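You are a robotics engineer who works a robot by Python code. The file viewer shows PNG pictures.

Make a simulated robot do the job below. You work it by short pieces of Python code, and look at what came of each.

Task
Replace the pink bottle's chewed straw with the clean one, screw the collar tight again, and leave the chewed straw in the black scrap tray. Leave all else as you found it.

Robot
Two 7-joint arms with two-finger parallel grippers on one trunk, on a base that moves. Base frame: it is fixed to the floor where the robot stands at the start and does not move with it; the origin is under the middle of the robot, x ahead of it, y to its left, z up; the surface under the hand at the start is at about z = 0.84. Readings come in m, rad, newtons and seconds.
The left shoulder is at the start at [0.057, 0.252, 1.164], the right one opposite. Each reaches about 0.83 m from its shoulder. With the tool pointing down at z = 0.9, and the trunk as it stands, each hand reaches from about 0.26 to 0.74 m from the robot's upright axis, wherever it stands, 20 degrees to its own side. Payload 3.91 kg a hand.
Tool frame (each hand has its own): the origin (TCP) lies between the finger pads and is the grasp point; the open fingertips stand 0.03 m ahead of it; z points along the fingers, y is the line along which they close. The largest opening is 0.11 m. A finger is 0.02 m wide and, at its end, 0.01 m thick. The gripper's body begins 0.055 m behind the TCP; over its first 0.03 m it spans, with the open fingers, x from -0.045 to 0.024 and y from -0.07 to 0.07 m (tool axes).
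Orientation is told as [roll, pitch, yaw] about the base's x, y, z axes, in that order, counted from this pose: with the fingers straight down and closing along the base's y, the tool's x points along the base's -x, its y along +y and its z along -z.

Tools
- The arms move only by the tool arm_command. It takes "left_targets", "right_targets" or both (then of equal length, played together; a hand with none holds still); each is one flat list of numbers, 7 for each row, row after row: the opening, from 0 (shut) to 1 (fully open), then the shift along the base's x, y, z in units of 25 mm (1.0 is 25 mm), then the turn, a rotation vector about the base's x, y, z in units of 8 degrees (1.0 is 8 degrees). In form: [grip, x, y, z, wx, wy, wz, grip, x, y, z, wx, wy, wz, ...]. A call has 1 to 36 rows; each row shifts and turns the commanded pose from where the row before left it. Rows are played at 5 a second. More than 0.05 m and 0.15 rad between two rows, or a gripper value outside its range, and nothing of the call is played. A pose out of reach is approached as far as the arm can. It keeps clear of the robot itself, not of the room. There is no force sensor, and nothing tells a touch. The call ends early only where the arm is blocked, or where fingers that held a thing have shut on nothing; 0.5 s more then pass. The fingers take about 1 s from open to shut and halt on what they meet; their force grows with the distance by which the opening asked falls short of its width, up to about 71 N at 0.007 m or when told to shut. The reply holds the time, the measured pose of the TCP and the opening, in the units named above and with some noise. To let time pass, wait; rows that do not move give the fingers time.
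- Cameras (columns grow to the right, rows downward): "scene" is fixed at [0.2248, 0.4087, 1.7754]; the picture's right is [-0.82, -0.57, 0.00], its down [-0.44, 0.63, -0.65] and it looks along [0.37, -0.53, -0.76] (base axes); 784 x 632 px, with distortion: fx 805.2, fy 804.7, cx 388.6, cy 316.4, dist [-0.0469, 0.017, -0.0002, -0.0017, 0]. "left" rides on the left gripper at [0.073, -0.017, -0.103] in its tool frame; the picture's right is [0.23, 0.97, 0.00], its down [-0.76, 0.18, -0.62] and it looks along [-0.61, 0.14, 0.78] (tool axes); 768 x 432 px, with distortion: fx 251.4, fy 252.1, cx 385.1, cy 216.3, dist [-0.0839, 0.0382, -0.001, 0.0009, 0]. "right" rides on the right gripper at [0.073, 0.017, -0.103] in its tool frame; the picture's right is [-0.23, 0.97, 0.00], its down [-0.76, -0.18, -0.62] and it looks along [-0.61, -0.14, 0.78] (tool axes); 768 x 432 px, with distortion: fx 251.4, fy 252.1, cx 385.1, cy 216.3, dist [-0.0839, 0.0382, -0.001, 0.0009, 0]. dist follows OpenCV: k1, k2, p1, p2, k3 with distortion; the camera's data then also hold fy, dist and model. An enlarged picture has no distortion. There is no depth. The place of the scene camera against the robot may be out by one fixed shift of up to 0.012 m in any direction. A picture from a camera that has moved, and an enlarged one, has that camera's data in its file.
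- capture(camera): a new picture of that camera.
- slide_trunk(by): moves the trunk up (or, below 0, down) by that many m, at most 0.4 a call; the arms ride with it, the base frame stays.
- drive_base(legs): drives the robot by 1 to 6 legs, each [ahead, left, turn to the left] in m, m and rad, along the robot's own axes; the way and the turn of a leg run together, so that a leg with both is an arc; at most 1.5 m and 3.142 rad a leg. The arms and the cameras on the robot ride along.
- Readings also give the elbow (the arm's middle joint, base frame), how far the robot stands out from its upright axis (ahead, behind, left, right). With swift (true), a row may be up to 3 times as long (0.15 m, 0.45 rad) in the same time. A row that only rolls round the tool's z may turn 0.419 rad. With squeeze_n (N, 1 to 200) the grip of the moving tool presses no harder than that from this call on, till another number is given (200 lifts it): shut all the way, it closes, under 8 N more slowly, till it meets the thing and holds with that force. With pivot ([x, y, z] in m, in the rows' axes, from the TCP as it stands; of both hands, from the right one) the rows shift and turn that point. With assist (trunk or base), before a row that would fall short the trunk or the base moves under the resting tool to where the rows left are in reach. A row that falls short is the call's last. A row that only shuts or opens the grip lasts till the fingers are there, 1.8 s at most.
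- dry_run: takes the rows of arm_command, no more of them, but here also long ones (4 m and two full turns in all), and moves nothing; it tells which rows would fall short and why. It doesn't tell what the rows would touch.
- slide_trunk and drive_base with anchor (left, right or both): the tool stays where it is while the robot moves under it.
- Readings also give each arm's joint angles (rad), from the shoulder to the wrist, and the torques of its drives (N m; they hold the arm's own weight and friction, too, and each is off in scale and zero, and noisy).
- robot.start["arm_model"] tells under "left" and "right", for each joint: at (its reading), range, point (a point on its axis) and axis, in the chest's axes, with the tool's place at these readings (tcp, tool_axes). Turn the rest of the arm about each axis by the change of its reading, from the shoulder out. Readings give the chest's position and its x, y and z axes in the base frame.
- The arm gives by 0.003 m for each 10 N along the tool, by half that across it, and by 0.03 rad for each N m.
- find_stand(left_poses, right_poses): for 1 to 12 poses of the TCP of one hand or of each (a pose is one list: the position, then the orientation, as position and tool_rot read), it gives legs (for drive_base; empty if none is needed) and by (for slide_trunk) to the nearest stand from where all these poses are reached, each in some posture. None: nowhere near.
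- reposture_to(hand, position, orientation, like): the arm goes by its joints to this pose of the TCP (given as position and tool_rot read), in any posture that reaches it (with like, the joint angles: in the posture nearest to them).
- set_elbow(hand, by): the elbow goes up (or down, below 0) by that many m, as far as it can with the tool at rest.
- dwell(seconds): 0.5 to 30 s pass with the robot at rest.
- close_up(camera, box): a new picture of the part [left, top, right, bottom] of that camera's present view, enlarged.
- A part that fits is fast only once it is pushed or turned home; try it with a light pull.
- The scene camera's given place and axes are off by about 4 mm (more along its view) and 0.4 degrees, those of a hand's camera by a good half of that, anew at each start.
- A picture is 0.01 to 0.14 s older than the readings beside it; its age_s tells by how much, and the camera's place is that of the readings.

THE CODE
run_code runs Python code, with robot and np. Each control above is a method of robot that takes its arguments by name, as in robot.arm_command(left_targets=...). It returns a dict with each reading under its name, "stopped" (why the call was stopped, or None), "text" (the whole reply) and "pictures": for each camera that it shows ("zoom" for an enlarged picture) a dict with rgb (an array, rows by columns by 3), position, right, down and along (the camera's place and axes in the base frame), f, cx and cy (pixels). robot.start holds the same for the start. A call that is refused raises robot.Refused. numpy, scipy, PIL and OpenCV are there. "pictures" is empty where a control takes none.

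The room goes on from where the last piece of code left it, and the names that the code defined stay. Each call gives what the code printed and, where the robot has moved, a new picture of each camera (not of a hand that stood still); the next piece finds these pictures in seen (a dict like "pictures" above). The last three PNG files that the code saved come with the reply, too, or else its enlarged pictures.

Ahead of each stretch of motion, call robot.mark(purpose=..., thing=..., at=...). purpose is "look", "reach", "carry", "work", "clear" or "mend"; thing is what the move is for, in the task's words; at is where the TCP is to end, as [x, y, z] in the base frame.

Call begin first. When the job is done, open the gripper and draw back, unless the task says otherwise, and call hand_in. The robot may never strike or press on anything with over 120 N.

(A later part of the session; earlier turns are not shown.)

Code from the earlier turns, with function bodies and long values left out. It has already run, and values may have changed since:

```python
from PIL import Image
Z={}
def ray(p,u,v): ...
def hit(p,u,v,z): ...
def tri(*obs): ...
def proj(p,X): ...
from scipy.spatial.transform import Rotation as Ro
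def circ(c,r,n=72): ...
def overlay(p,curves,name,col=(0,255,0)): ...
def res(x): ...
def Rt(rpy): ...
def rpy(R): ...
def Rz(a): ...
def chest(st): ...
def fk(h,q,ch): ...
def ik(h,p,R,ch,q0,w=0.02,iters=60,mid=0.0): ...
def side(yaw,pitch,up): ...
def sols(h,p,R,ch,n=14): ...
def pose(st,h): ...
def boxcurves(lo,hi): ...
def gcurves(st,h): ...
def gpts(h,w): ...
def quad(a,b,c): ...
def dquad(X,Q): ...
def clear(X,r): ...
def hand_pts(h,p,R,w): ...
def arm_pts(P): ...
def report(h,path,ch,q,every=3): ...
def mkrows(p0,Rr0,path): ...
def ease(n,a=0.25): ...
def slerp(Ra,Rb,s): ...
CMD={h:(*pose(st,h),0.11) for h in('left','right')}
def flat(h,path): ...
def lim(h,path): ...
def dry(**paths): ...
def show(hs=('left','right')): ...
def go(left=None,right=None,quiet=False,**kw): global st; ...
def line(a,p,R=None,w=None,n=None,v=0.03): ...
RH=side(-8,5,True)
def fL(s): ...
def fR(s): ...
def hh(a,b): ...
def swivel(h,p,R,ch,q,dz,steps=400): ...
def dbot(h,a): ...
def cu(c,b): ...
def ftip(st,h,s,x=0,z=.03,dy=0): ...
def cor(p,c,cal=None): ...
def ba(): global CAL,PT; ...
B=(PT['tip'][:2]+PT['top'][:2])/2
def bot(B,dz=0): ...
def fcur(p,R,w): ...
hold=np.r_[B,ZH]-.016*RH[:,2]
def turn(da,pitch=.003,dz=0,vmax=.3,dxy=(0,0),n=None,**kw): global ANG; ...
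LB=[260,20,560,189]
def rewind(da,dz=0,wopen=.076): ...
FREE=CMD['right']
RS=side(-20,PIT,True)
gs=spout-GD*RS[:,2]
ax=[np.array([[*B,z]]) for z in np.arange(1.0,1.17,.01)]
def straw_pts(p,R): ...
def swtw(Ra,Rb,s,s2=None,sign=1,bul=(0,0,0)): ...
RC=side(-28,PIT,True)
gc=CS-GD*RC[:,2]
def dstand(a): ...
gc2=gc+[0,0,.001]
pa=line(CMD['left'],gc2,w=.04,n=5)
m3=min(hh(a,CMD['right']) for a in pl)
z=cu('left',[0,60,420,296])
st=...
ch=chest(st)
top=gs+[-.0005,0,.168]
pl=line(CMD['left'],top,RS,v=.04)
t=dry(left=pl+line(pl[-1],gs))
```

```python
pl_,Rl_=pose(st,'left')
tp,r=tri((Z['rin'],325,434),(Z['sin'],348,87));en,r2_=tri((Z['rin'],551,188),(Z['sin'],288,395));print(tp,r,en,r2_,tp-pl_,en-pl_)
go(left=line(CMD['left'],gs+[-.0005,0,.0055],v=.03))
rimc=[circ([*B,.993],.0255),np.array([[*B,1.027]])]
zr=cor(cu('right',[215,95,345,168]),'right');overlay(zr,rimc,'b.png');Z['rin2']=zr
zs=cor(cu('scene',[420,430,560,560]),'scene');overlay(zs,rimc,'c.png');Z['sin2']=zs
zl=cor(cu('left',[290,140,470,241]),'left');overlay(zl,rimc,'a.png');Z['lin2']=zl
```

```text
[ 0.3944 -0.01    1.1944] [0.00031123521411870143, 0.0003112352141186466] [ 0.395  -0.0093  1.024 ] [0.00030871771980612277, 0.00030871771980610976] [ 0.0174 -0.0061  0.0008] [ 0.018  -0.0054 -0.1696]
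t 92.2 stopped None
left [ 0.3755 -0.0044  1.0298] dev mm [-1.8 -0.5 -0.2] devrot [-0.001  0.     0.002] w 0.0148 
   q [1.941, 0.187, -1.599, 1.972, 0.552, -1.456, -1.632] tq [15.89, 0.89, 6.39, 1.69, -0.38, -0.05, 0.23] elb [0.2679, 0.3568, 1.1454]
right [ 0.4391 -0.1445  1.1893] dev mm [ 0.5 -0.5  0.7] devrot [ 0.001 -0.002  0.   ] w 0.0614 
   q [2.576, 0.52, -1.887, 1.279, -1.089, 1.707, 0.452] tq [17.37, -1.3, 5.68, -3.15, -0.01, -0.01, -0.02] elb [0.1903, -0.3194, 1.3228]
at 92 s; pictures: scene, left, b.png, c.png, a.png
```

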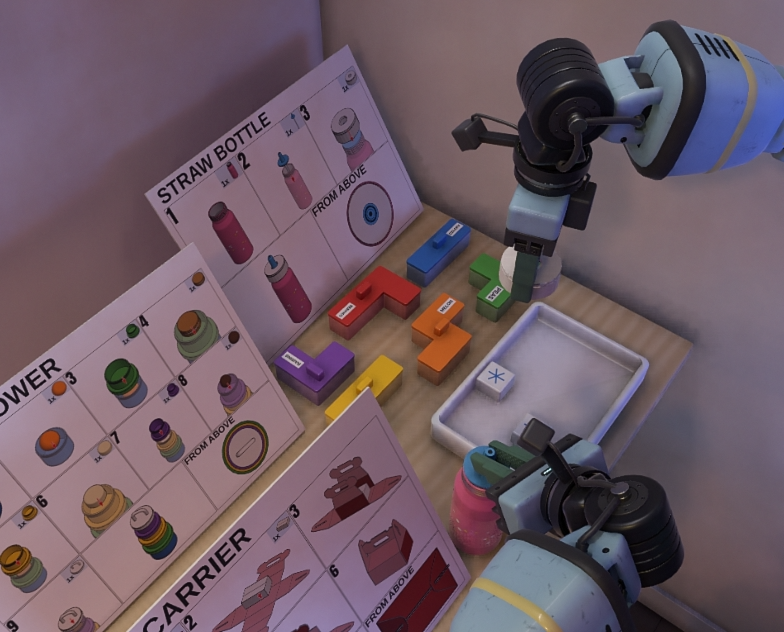

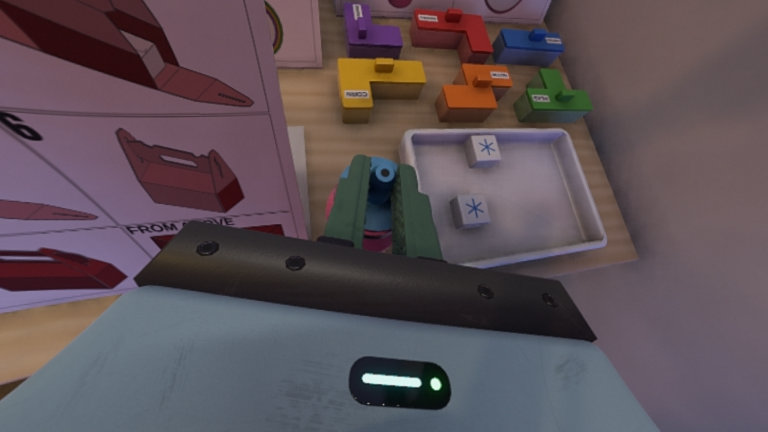

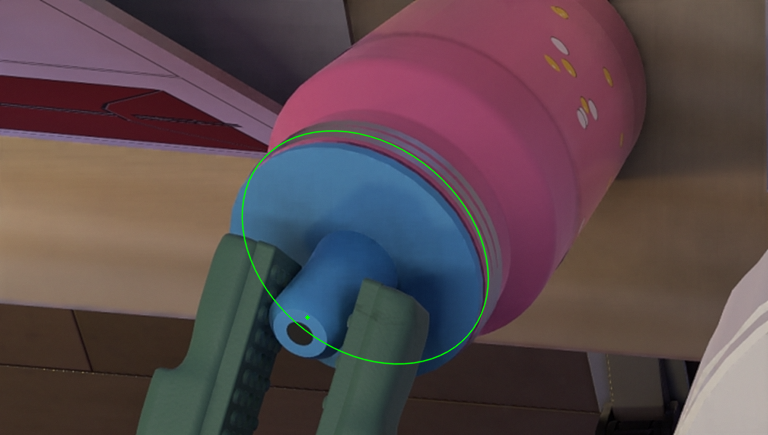

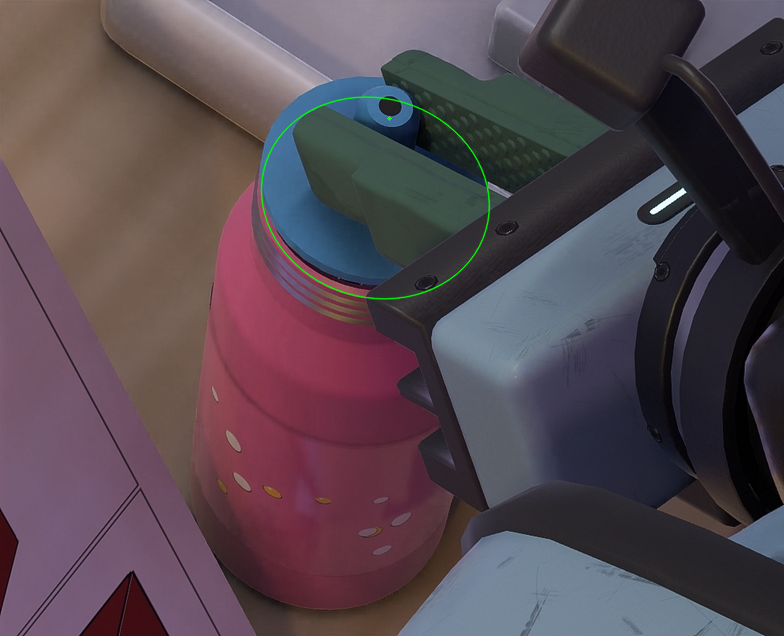

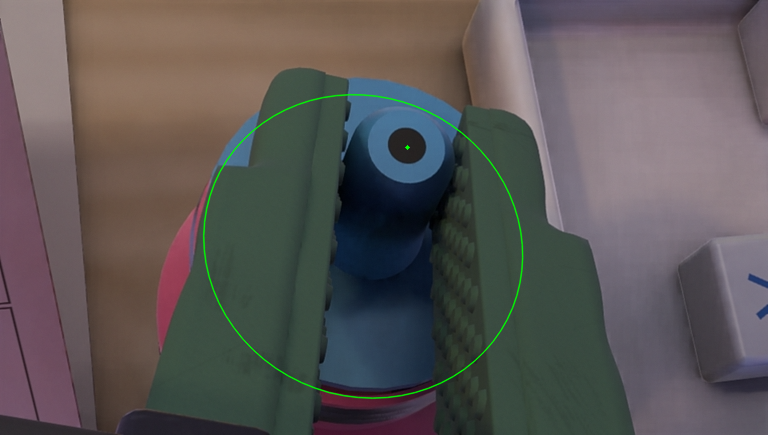

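```python
go(left=line(CMD['left'],CMD['left'][0]+[0,0,-.0065],n=3))
zr=cor(cu('right',[215,95,345,168]),'right');overlay(zr,rimc,'b.png')
zs=cor(cu('scene',[420,430,560,560]),'scene');overlay(zs,rimc,'c.png')
zl=cor(cu('left',[290,140,470,241]),'left');overlay(zl,rimc,'a.png')
```

```text
t 93.0 stopped None
left [ 0.3767 -0.0042  1.0282] dev mm [-0.6 -0.3  4.7] devrot [-0.004 -0.006  0.001] w 0.0148 
   q [1.934, 0.188, -1.606, 1.974, 0.536, -1.454, -1.627] tq [12.75, 0.63, 3.95, 1.26, 0.66, 0.04, 0.28] elb [0.27, 0.3564, 1.1434]
right [ 0.4381 -0.1438  1.1888] dev mm [-0.5  0.2  0.2] devrot [ 0.001 -0.002  0.   ] w 0.0614 
   q [2.576, 0.52, -1.887, 1.279, -1.091, 1.707, 0.452] tq [17.26, -1.06, 5.51, -3.0, -0.03, -0.05, -0.03] elb [0.1903, -0.3194, 1.3228]
at 93 s; pictures: scene, left, b.png, c.png, a.png
```

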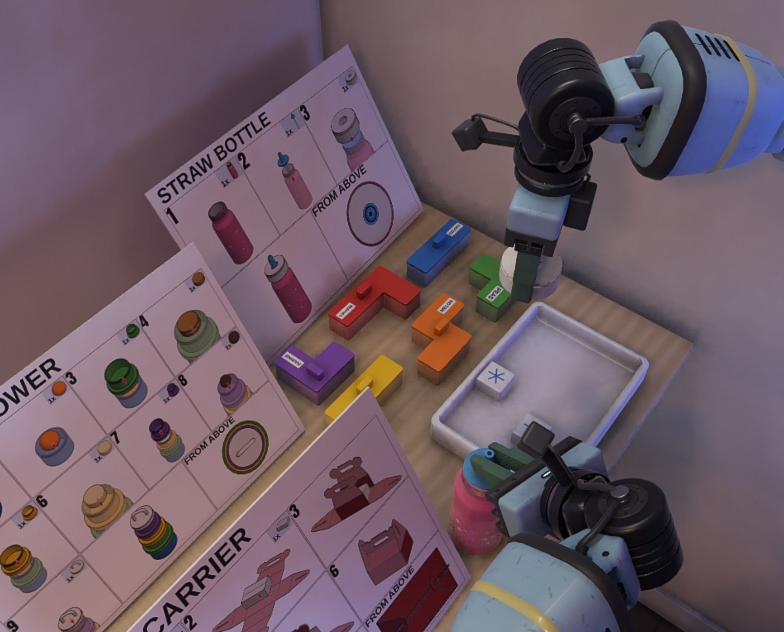

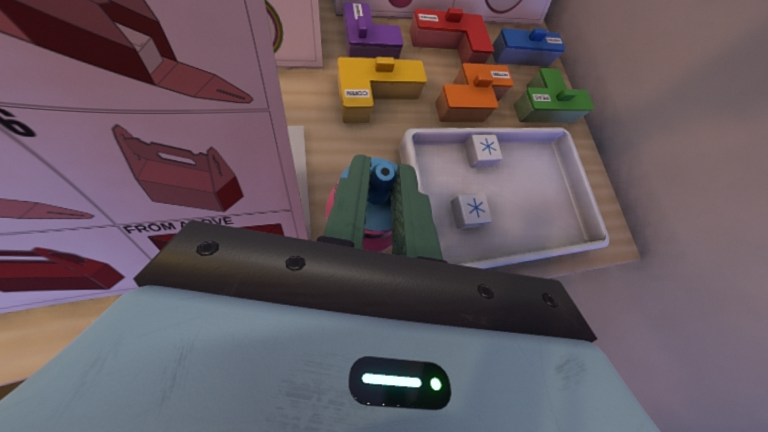

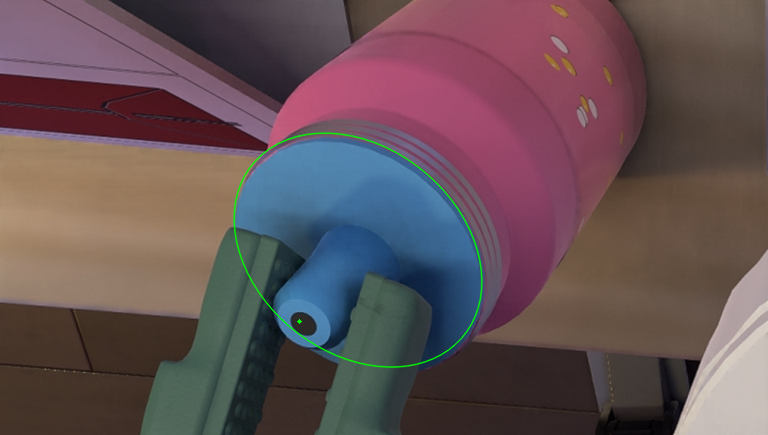

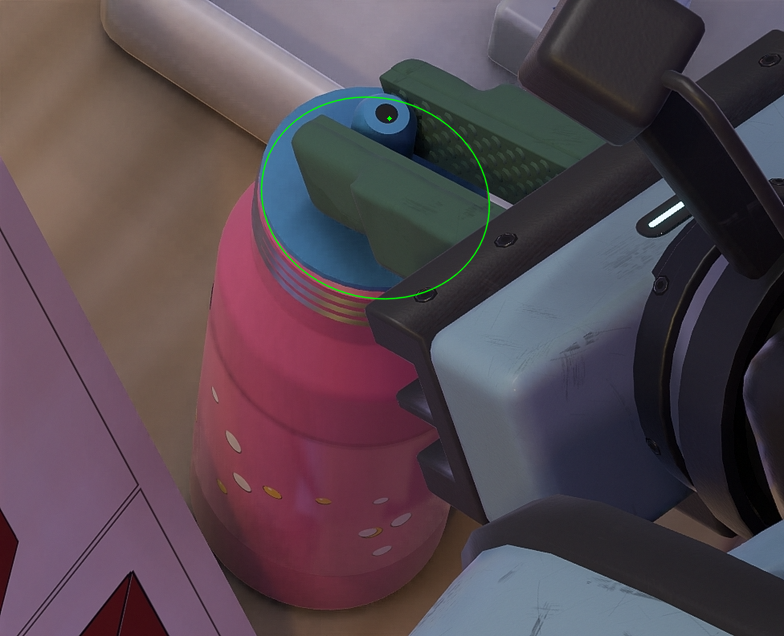

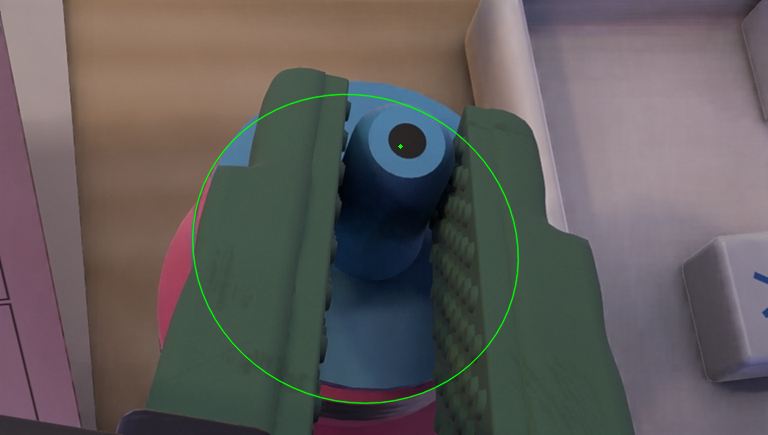

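```python
robot.mark(purpose='clear',thing='clean straw',at=gs.tolist())
pu=CMD['left'][0]+[0,0,.0027]
go(left=[(pu,RS,0),(pu,RS,0),(pu,RS,.078)])
zr=cor(cu('right',[215,95,345,168]),'right');overlay(zr,rimc,'b.png')
zs=cor(cu('scene',[420,430,560,560]),'scene');overlay(zs,[circ([*B,.996],.0255)],'c.png')
zl=cor(cu('left',[290,140,470,241]),'left');overlay(zl,[circ([*B,.996],.0255),np.array([[*B,1.027]])],'a.png')
```

```text
t 94.1 stopped None
left [ 0.3761 -0.0045  1.0261] dev mm [-1.2 -0.6 -0.1] devrot [-0.002 -0.005  0.002] w 0.0778 
   q [1.934, 0.187, -1.606, 1.972, 0.538, -1.454, -1.627] tq [17.1, 0.28, 7.64, 1.56, -0.52, 0.01, 0.22] elb [0.2661, 0.3553, 1.1413]
right [ 0.4391 -0.1442  1.1888] dev mm [ 0.5 -0.2  0.2] devrot [0.001 0.    0.   ] w 0.0614 
   q [2.576, 0.52, -1.887, 1.279, -1.089, 1.707, 0.452] tq [17.62, -1.11, 5.54, -3.26, -0.03, 0.03, -0.05] elb [0.1903, -0.3194, 1.3228]
at 94 s; pictures: scene, left, b.png, c.png, a.png
```

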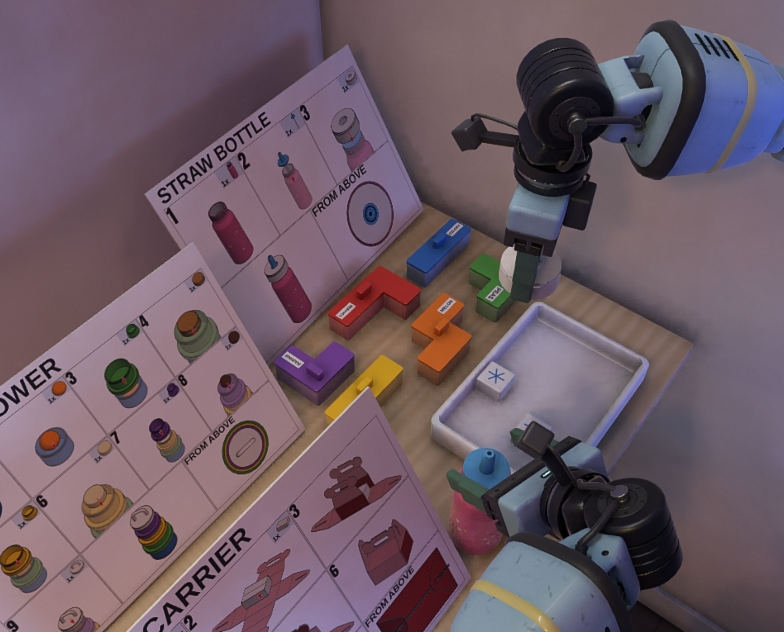

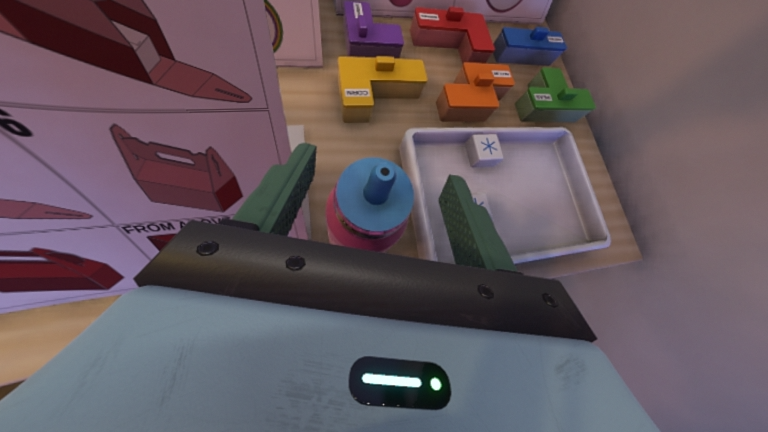

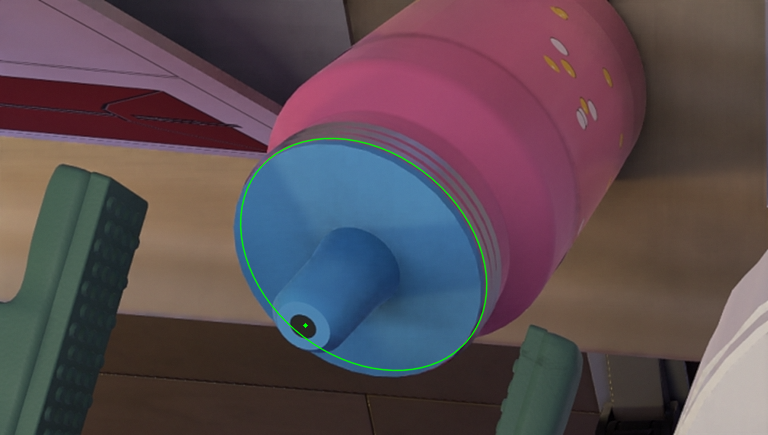

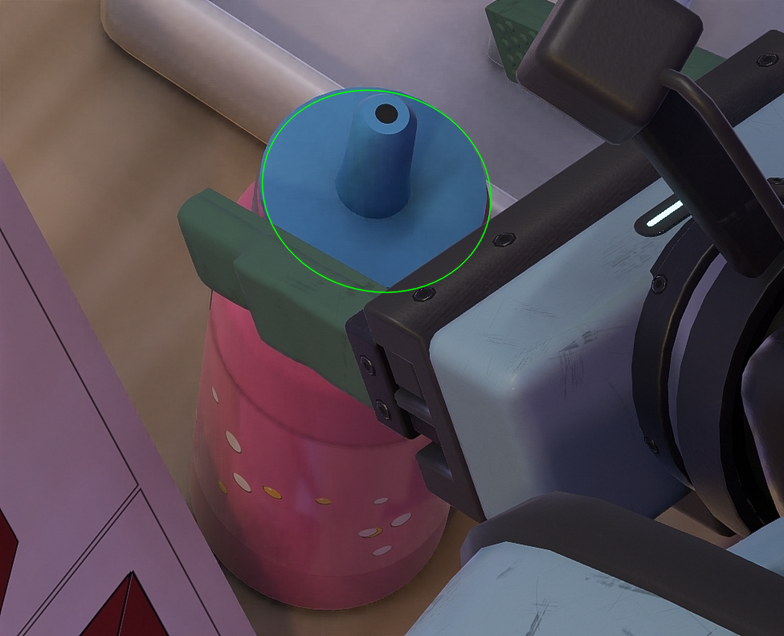

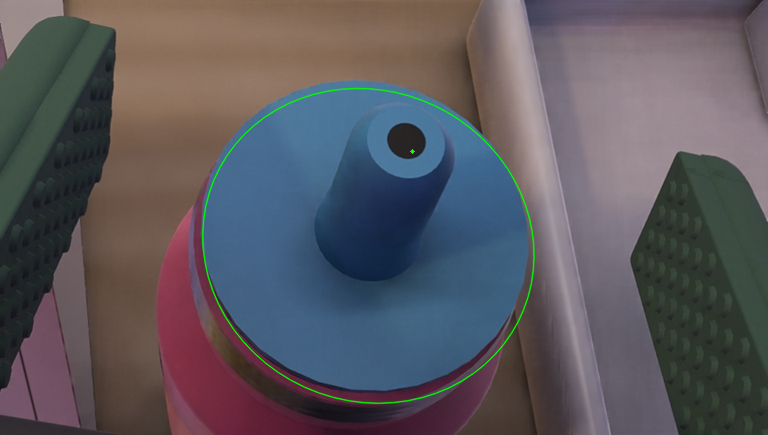

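```python
hold2=hold+[0,.0003,0]
pl=line(CMD['left'],hold2,RH,n=8);pl+=[pl[-1]]*2
pr_=line(CMD['right'],[*B,1.075],FREE[1],n=10)
pr_=[(np.r_[p[:2],CMD['right'][0][2]+(1.075-CMD['right'][0][2])*s**1.6],R,0) for (p,R,w),s in zip(pr_,ease(10))]
m=min(hh(a,b) for a,b in zip(pl,pr_));print(m,lim('left',pl),lim('right',pr_),[round(float(dbot('left',a)),3) for a in pl],[round(float(clear(*hand_pts('left',*a))['lunch']),3) for a in pl])
t=dry(left=pl,right=pr_);print(t)
if m>.03 and t.startswith('every'):
    robot.mark(purpose='carry',thing='collar onto the pink bottle',at=[*B,1.02])
    go(left=pl,right=pr_)
    if np.linalg.norm(pose(st,'left')[0]-hold2)<.003: go(left=[(hold2,RH,0)],squeeze_n=55)
    zl=cor(cu('left',[240,0,600,203]),'left');overlay(zl,[circ([*B,.996],.026),np.array([[*B,1.027]])],'b.png')
    zs=cor(cu('scene',[420,410,560,540]),'scene');overlay(zs,[circ([*B,.996],.026),circ([*B,1.075-.0115],.030)],'c.png')
    zr=cor(cu('right',[270,110,510,245]),'right');overlay(zr,[circ(pose(st,'right')[0]-[0,0,.0115],.030)],'a.png')
```

```text
0.08483221863508358 (10, np.float64(0.0133), np.float64(0.094)) (10, np.float64(0.0284), np.float64(0.109)) [0.006, 0.007, 0.007, 0.006, 0.006, 0.006, 0.006, 0.006, 0.006, 0.006] [0.037, 0.032, 0.026, 0.021, 0.015, 0.01, 0.007, 0.007, 0.007, 0.007]
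every row is in reach
t 96.5 stopped None
left [ 0.3762 -0.0068  0.9475] dev mm [-1.3  0.1  1.1] devrot [-0.001  0.005 -0.006] w 0.0778 
   q [1.731, 0.024, -1.965, 1.806, -0.218, -1.712, -1.237] tq [15.37, -1.18, 6.66, 3.04, -0.71, -0.54, 0.22] elb [0.2526, 0.3048, 1.0702]
right [ 0.3939 -0.01    1.0747] dev mm [ 0.7 -0.5 -0.3] devrot [-0.002 -0.001  0.002] w 0.0614 
   q [2.375, 0.368, -1.815, 1.55, -1.21, 1.489, 0.028] tq [18.01, 1.19, 6.56, -2.75, -0.09, -0.04, 0.04] elb [0.2338, -0.2756, 1.2794]
t 97.5 stopped None
left [ 0.3761 -0.0069  0.9472] dev mm [-1.4  0.   0.8] devrot [ 0.002 -0.002 -0.003] w 0.0649 
   q [1.731, 0.023, -1.969, 1.805, -0.223, -1.714, -1.239] tq [15.92, -0.9, 6.48, 2.6, -0.85, -0.44, 0.27] elb [0.2548, 0.301, 1.0692]
right [ 0.3941 -0.0103  1.075 ] dev mm [ 0.9 -0.8  0. ] devrot [-0.002 -0.001  0.   ] w 0.0614 
   q [2.377, 0.368, -1.815, 1.55, -1.21, 1.489, 0.03] tq [17.92, 1.38, 6.61, -2.67, 0.01, 0.01, -0.04] elb [0.2338, -0.2756, 1.2794]
at 98 s; pictures: scene, right, left, b.png, c.png, a.png
```

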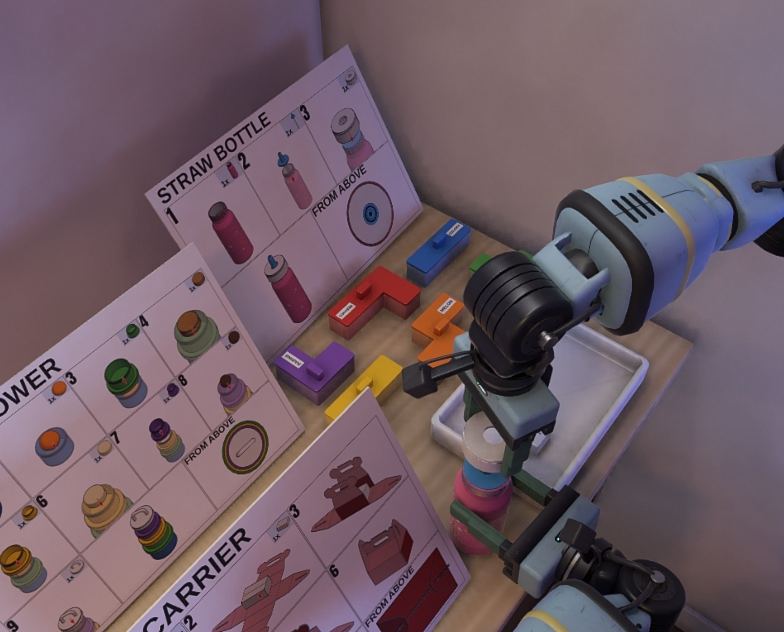

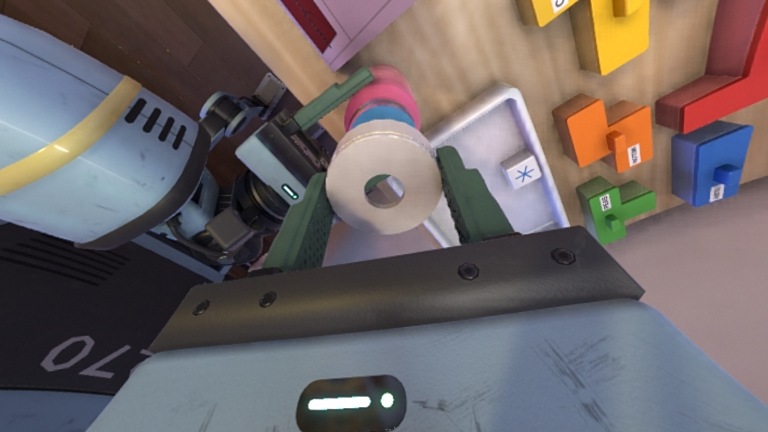

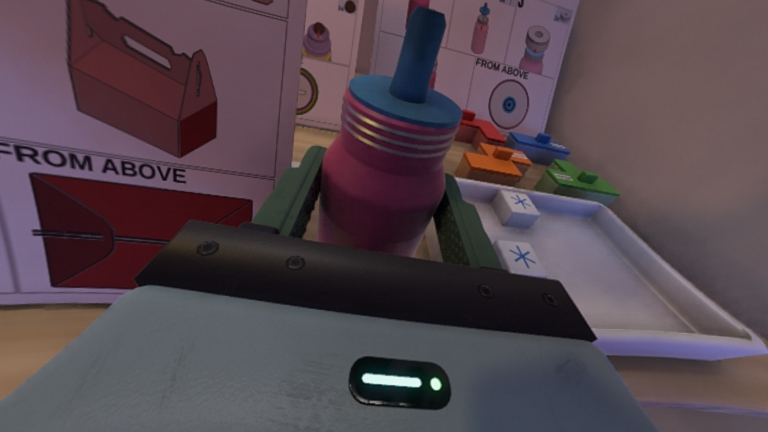

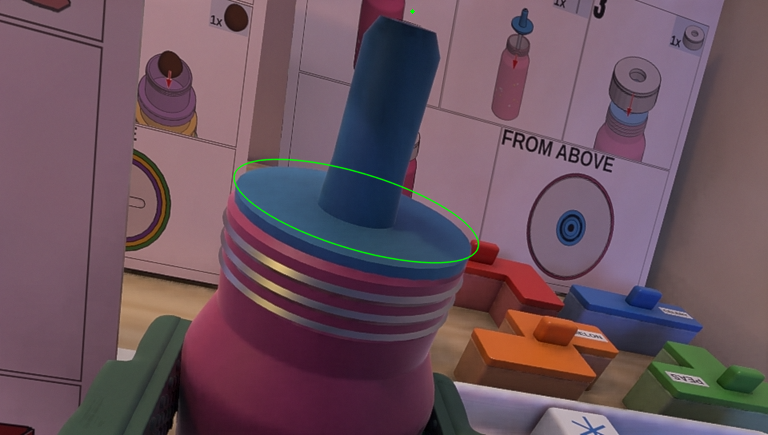

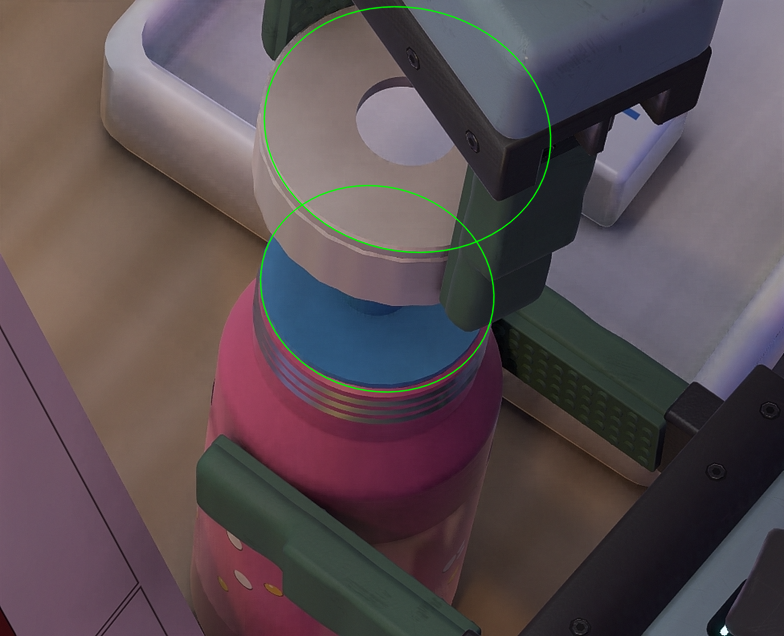

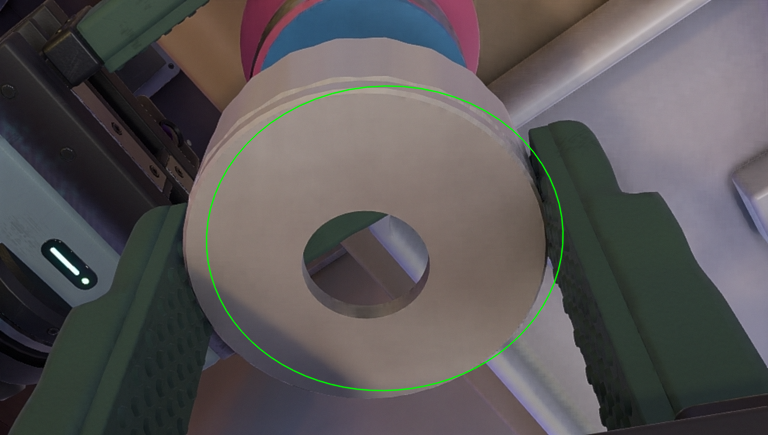

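```python
go(right=line(CMD['right'],[*B,1.034],n=5))
zr=cu('right',[270,110,510,245]);Image.fromarray(zr['rgb']).save('a.png')
if abs((pose(st,'right')[0]-CMD['right'][0])[2])<.002:
    go(right=line(CMD['right'],[*B,1.0185],n=4))
zl=cor(cu('left',LB),'left');overlay(zl,bot(B),'b.png')
zr=cu('right',[270,110,510,245]);Image.fromarray(zr['rgb']).save('c.png')
```

```text
t 99.0 stopped None
left [ 0.3761 -0.0068  0.9472] dev mm [-1.4  0.1  0.8] devrot [ 0.001 -0.003 -0.007] w 0.0649 
   q [1.731, 0.023, -1.969, 1.805, -0.223, -1.714, -1.239] tq [16.0, -1.29, 6.51, 2.69, -0.71, -0.43, 0.19] elb [0.2548, 0.301, 1.0692]
right [ 0.3946 -0.0099  1.0335] dev mm [ 1.4 -0.4 -0.5] devrot [-0.002 -0.001  0.   ] w 0.0614 
   q [2.316, 0.372, -1.845, 1.58, -1.267, 1.426, 0.052] tq [17.81, 1.31, 6.71, -2.25, -0.02, -0.07, -0.02] elb [0.2382, -0.2747, 1.2615]
t 100.2 stopped None
left [ 0.3762 -0.0072  0.9472] dev mm [-1.3 -0.3  0.8] devrot [ 0.001 -0.003 -0.007] w 0.0649 
   q [1.731, 0.023, -1.969, 1.803, -0.223, -1.712, -1.239] tq [15.91, -0.77, 6.52, 2.85, -0.72, -0.58, 0.23] elb [0.2548, 0.301, 1.0692]
right [ 0.3921 -0.0098  1.0186] dev mm [-1.1 -0.3  0.1] devrot [ 0.001 -0.     0.   ] w 0.0614 
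   q [2.292, 0.372, -1.854, 1.587, -1.288, 1.401, 0.059] tq [16.68, 2.09, 5.53, -2.98, -0.53, 0.13, -0.08] elb [0.2407, -0.273, 1.2537]
at 100 s; pictures: scene, right, a.png, b.png, c.png
```

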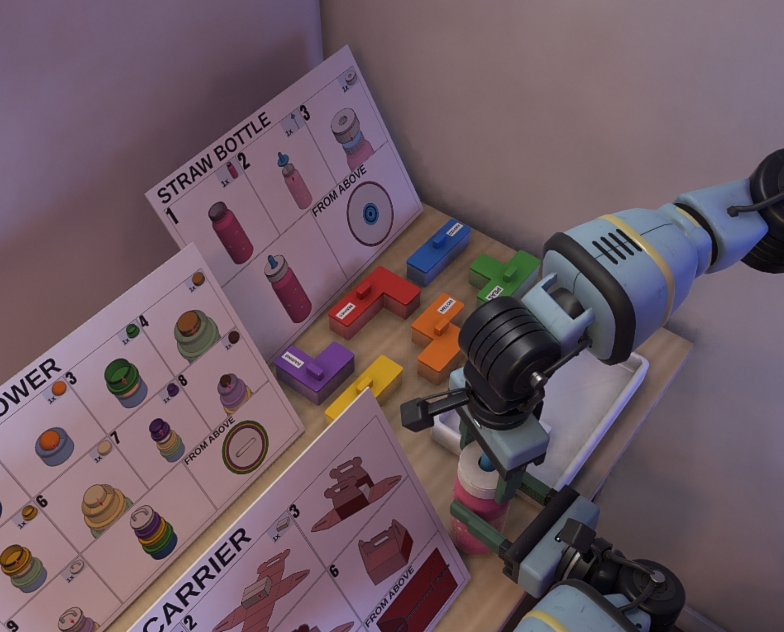

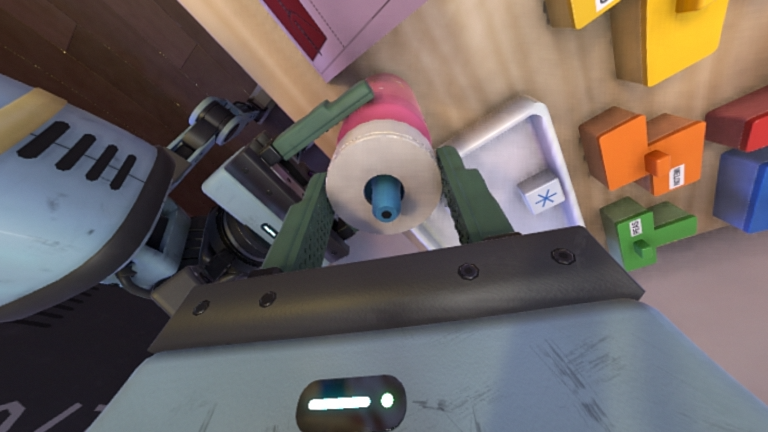

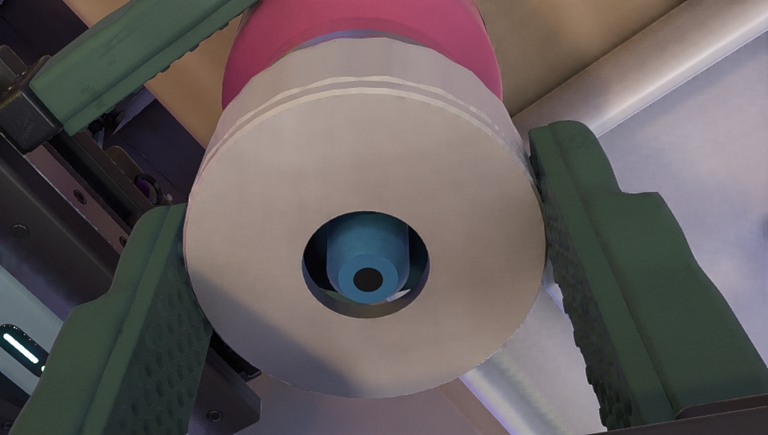

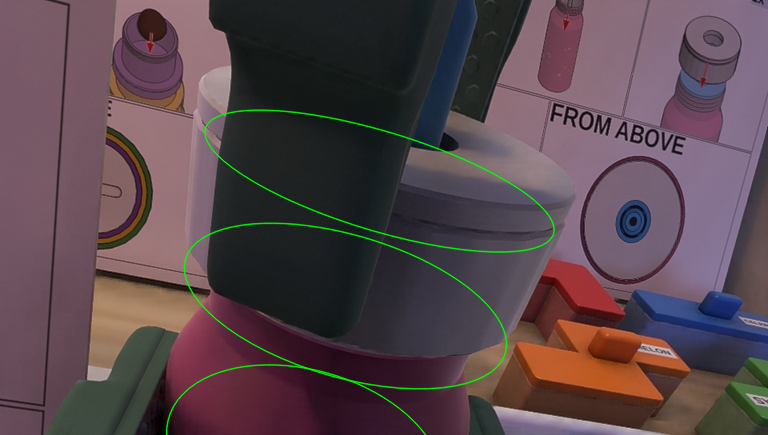

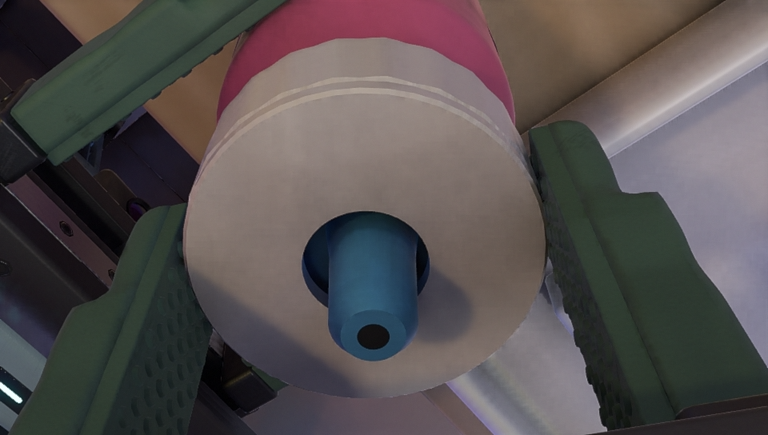

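```python
robot.mark(purpose='work',thing='collar (screw tight)',at=[*B,1.011])
turn(-2.9,pitch=.004,dz=-.0012,vmax=.3)
zl=cor(cu('left',LB),'left');overlay(zl,bot(B),'b.png')
zr=cu('right',[270,110,510,245]);Image.fromarray(zr['rgb']).save('c.png')
```

```text
angle 10.03
t 103.1 stopped None
left [ 0.3765 -0.0068  0.9473] dev mm [-1.   0.1  0.9] devrot [-0.001 -0.    -0.006] w 0.0649 
   q [1.737, 0.024, -1.969, 1.806, -0.22, -1.71, -1.236] tq [16.19, -1.65, 6.57, 3.34, -0.65, -0.36, 0.14] elb [0.2559, 0.3006, 1.066]
right [ 0.3931 -0.0109  1.017 ] dev mm [-0.1 -1.4  1.5] devrot [-0.001  0.002 -0.   ] w 0.0614 
   q [2.527, 0.26, -2.197, 1.583, -1.005, 1.159, 2.841] tq [15.93, 0.86, 4.13, -3.78, -0.23, -0.62, 0.05] elb [0.2256, -0.242, 1.3197]
at 103 s; pictures: scene, right, b.png, c.png
```

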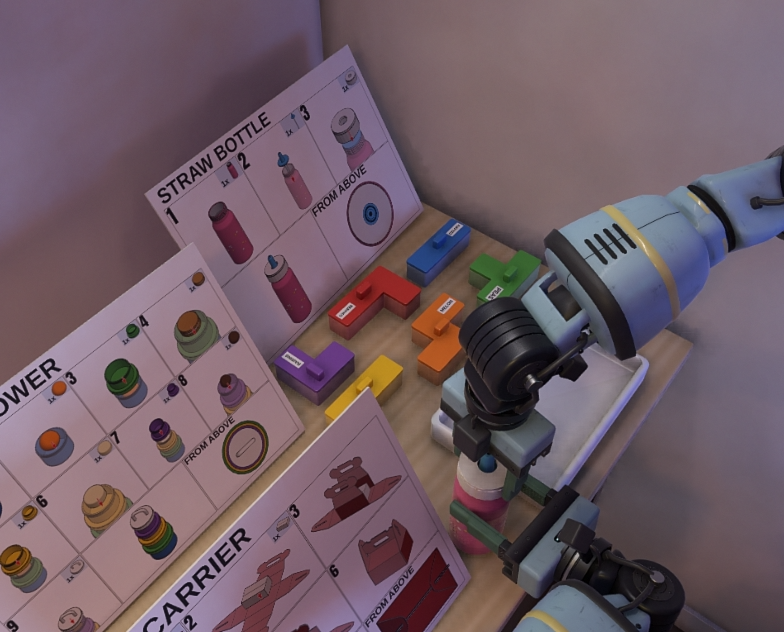

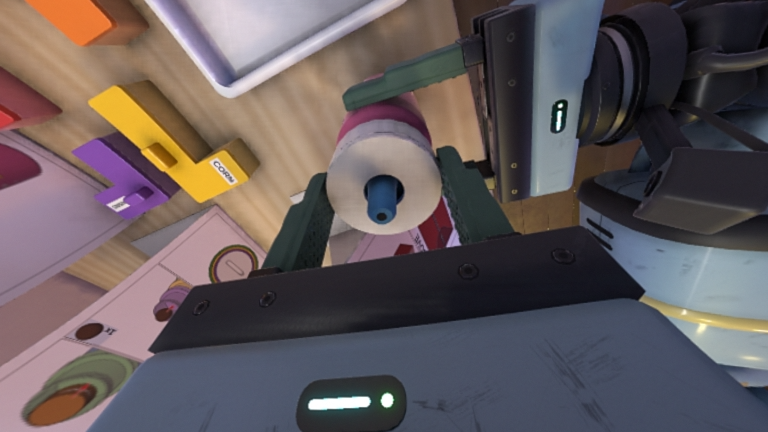

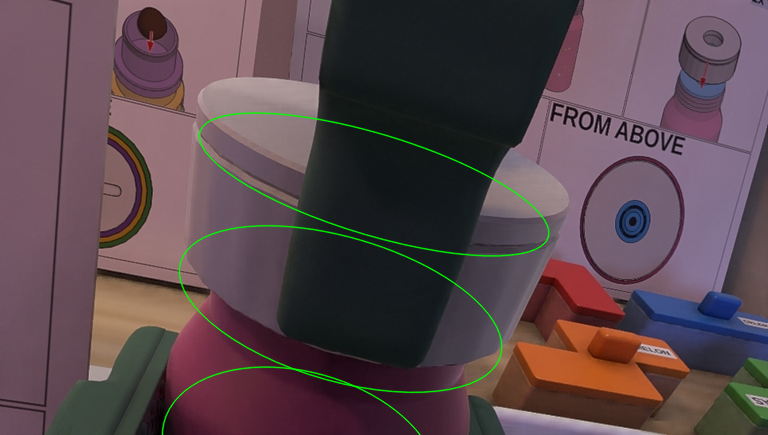

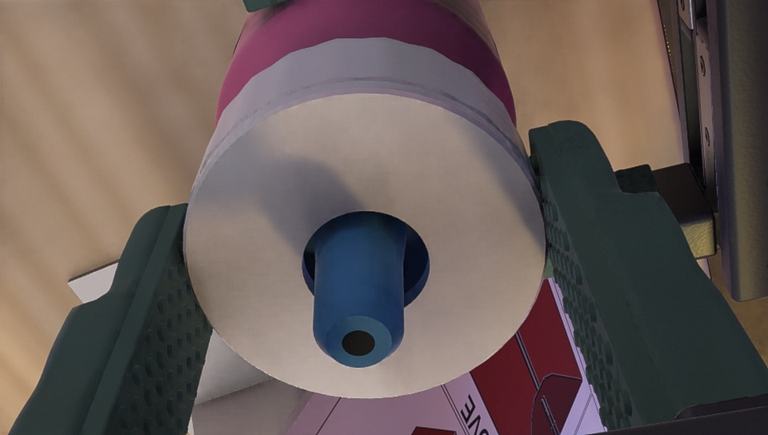

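```python
rewind(5.55,dz=.0015)
turn(-5.55,pitch=.004,dz=-.0005,vmax=.35)
zl=cor(cu('left',LB),'left');overlay(zl,bot(B),'b.png')
zr=cu('right',[270,110,510,245]);Image.fromarray(zr['rgb']).save('c.png')
```

```text
t 108.5 stopped None
left [ 0.3764 -0.007   0.9472] dev mm [-1.1 -0.1  0.8] devrot [ 0.003 -0.002 -0.004] w 0.0648 
   q [1.738, 0.021, -1.969, 1.806, -0.22, -1.716, -1.239] tq [15.77, -0.67, 6.56, 2.91, -0.79, -0.52, 0.28] elb [0.2544, 0.3022, 1.0688]
right [ 0.3934 -0.0105  1.0166] dev mm [ 0.2 -1.  -0.4] devrot [ 0.001 -0.001  0.004] w 0.0615 
   q [2.176, 0.396, -1.693, 1.59, -1.403, 1.517, -2.564] tq [18.46, 0.61, 6.73, -1.14, -0.14, 0.11, 0.0] elb [0.2483, -0.2815, 1.2183]
angle 4.48
t 112.8 stopped None
left [ 0.3766 -0.0071  0.9472] dev mm [-0.9 -0.2  0.8] devrot [ 0.003 -0.002 -0.004] w 0.0648 
   q [1.737, 0.023, -1.97, 1.805, -0.22, -1.712, -1.239] tq [15.84, -1.04, 5.91, 2.79, -0.7, -0.58, 0.3] elb [0.2538, 0.3018, 1.0675]
right [ 0.3932 -0.0093  1.0126] dev mm [-0.   0.2 -0.3] devrot [ 0.005 -0.     0.004] w 0.0615 
   q [2.51, 0.272, -2.18, 1.592, -1.033, 1.159, 2.855] tq [16.89, 1.68, 3.95, -4.03, -0.29, 0.03, 0.03] elb [0.2255, -0.2468, 1.3109]
at 113 s; pictures: scene, right, left, b.png, c.png
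```

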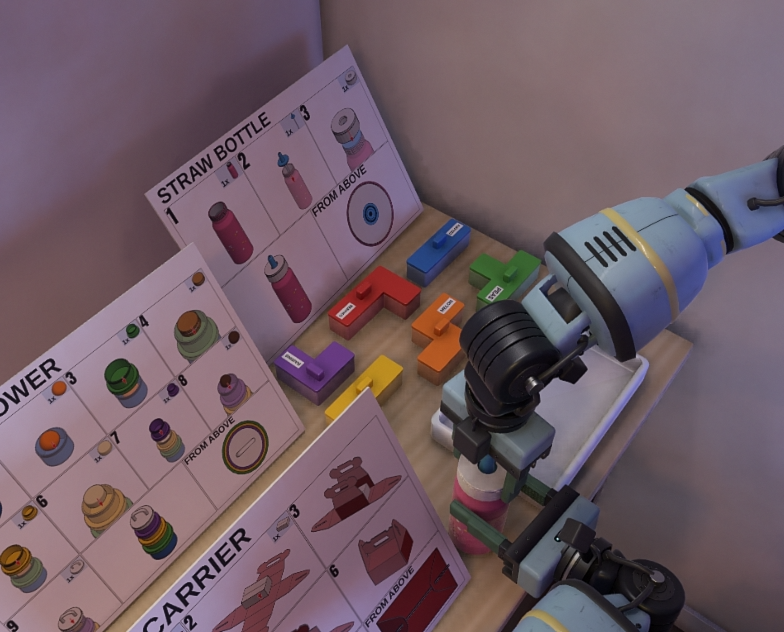

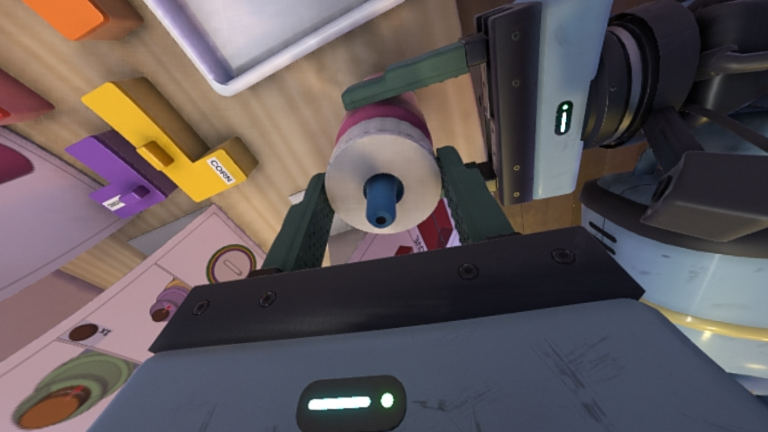

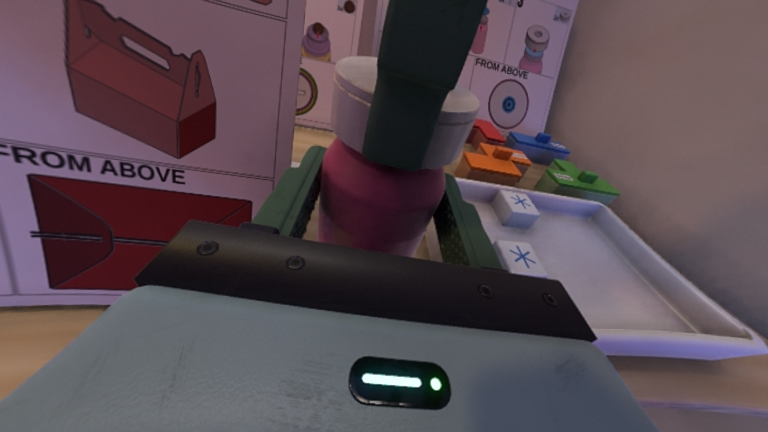

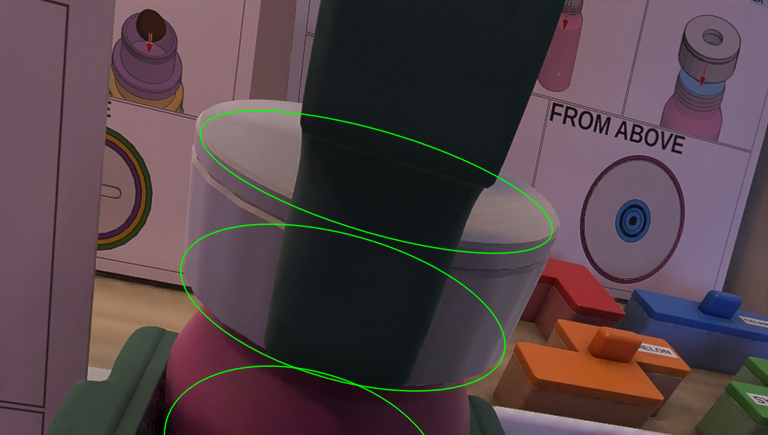

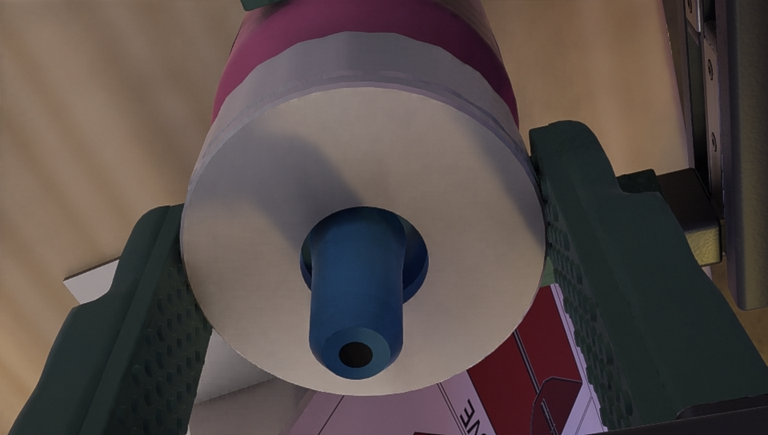

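```python
rewind(5.3)
turn(-3.65,pitch=.004,vmax=.35)
def tq():
    R=pose(st,'right')[1];Rl=pose(st,'left')[1]
    return st['right_joint torques'][6],round(Ro.from_matrix(R@CMD['right'][1].T).as_rotvec()[2],3),round(Ro.from_matrix(Rl@CMD['left'][1].T).as_rotvec()[2],3)
for i in range(10):
    if tq()[0]>.3 or st['stopped']: break
    turn(-.12,pitch=.004,n=1,quiet=True);print(tq())
show()
zl=cor(cu('left',LB),'left');overlay(zl,bot(B),'b.png')
zs=cor(cu('scene',[420,430,560,560]),'scene');overlay(zs,bot(B),'c.png')
```

```text
t 118.0 stopped None
left [ 0.3763 -0.0069  0.9472] dev mm [-1.2  0.   0.8] devrot [ 0.002 -0.002 -0.006] w 0.0648 
   q [1.738, 0.023, -1.969, 1.808, -0.218, -1.717, -1.239] tq [15.67, -1.39, 6.56, 2.87, -0.75, -0.41, 0.29] elb [0.2551, 0.3008, 1.0689]
right [ 0.3923 -0.009   1.0116] dev mm [-0.9  0.5 -1.3] devrot [0.005 0.003 0.006] w 0.0608 
   q [2.175, 0.396, -1.703, 1.593, -1.403, 1.504, -2.318] tq [18.35, 0.58, 7.09, -1.28, 0.03, 0.03, -0.03] elb [0.2466, -0.2822, 1.2173]
angle 0.83
t 121.2 stopped None
left [ 0.3771 -0.0067  0.9468] dev mm [-0.4  0.2  0.4] devrot [ 0.002  0.001 -0.005] w 0.0648 
   q [1.731, 0.023, -1.972, 1.801, -0.22, -1.71, -1.234] tq [15.29, -1.99, 6.28, 2.91, -0.64, -0.37, 0.27] elb [0.2537, 0.3024, 1.0711]
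right [ 0.3923 -0.0093  1.0093] dev mm [-0.9  0.2 -1.3] devrot [ 0.003  0.004 -0.001] w 0.0608 
   q [2.347, 0.346, -1.965, 1.587, -1.223, 1.314, 1.286] tq [18.57, 1.09, 6.15, -3.03, -0.14, -0.22, 0.06] elb [0.239, -0.269, 1.2671]
angle 0.71
(0.09, np.float64(0.001), np.float64(-0.005))
angle 0.59
(0.05, np.float64(0.004), np.float64(-0.007))
angle 0.47
(0.06, np.float64(0.002), np.float64(-0.004))
angle 0.35
(0.19, np.float64(0.006), np.float64(-0.008))
angle 0.23
(0.64, np.float64(0.025), np.float64(-0.02))
t 123.9 stopped None
left [ 0.3766 -0.0071  0.9467] dev mm [-0.9 -0.2  0.3] devrot [ 0.    -0.003 -0.02 ] w 0.0648 
   q [1.742, 0.028, -1.972, 1.815, -0.223, -1.703, -1.237] tq [15.91, -0.54, 6.79, 2.81, -0.4, -0.74, 0.21] elb [0.2571, 0.3052, 1.0682]
right [ 0.3922 -0.0105  1.0085] dev mm [-1.  -1.  -1.7] devrot [0.001 0.003 0.025] w 0.0608 
   q [2.409, 0.326, -2.037, 1.593, -1.162, 1.264, 1.845] tq [17.83, 1.28, 6.14, -3.82, 0.11, -0.15, 0.64] elb [0.2354, -0.2631, 1.281]
at 124 s; pictures: scene, right, b.png, c.png
```

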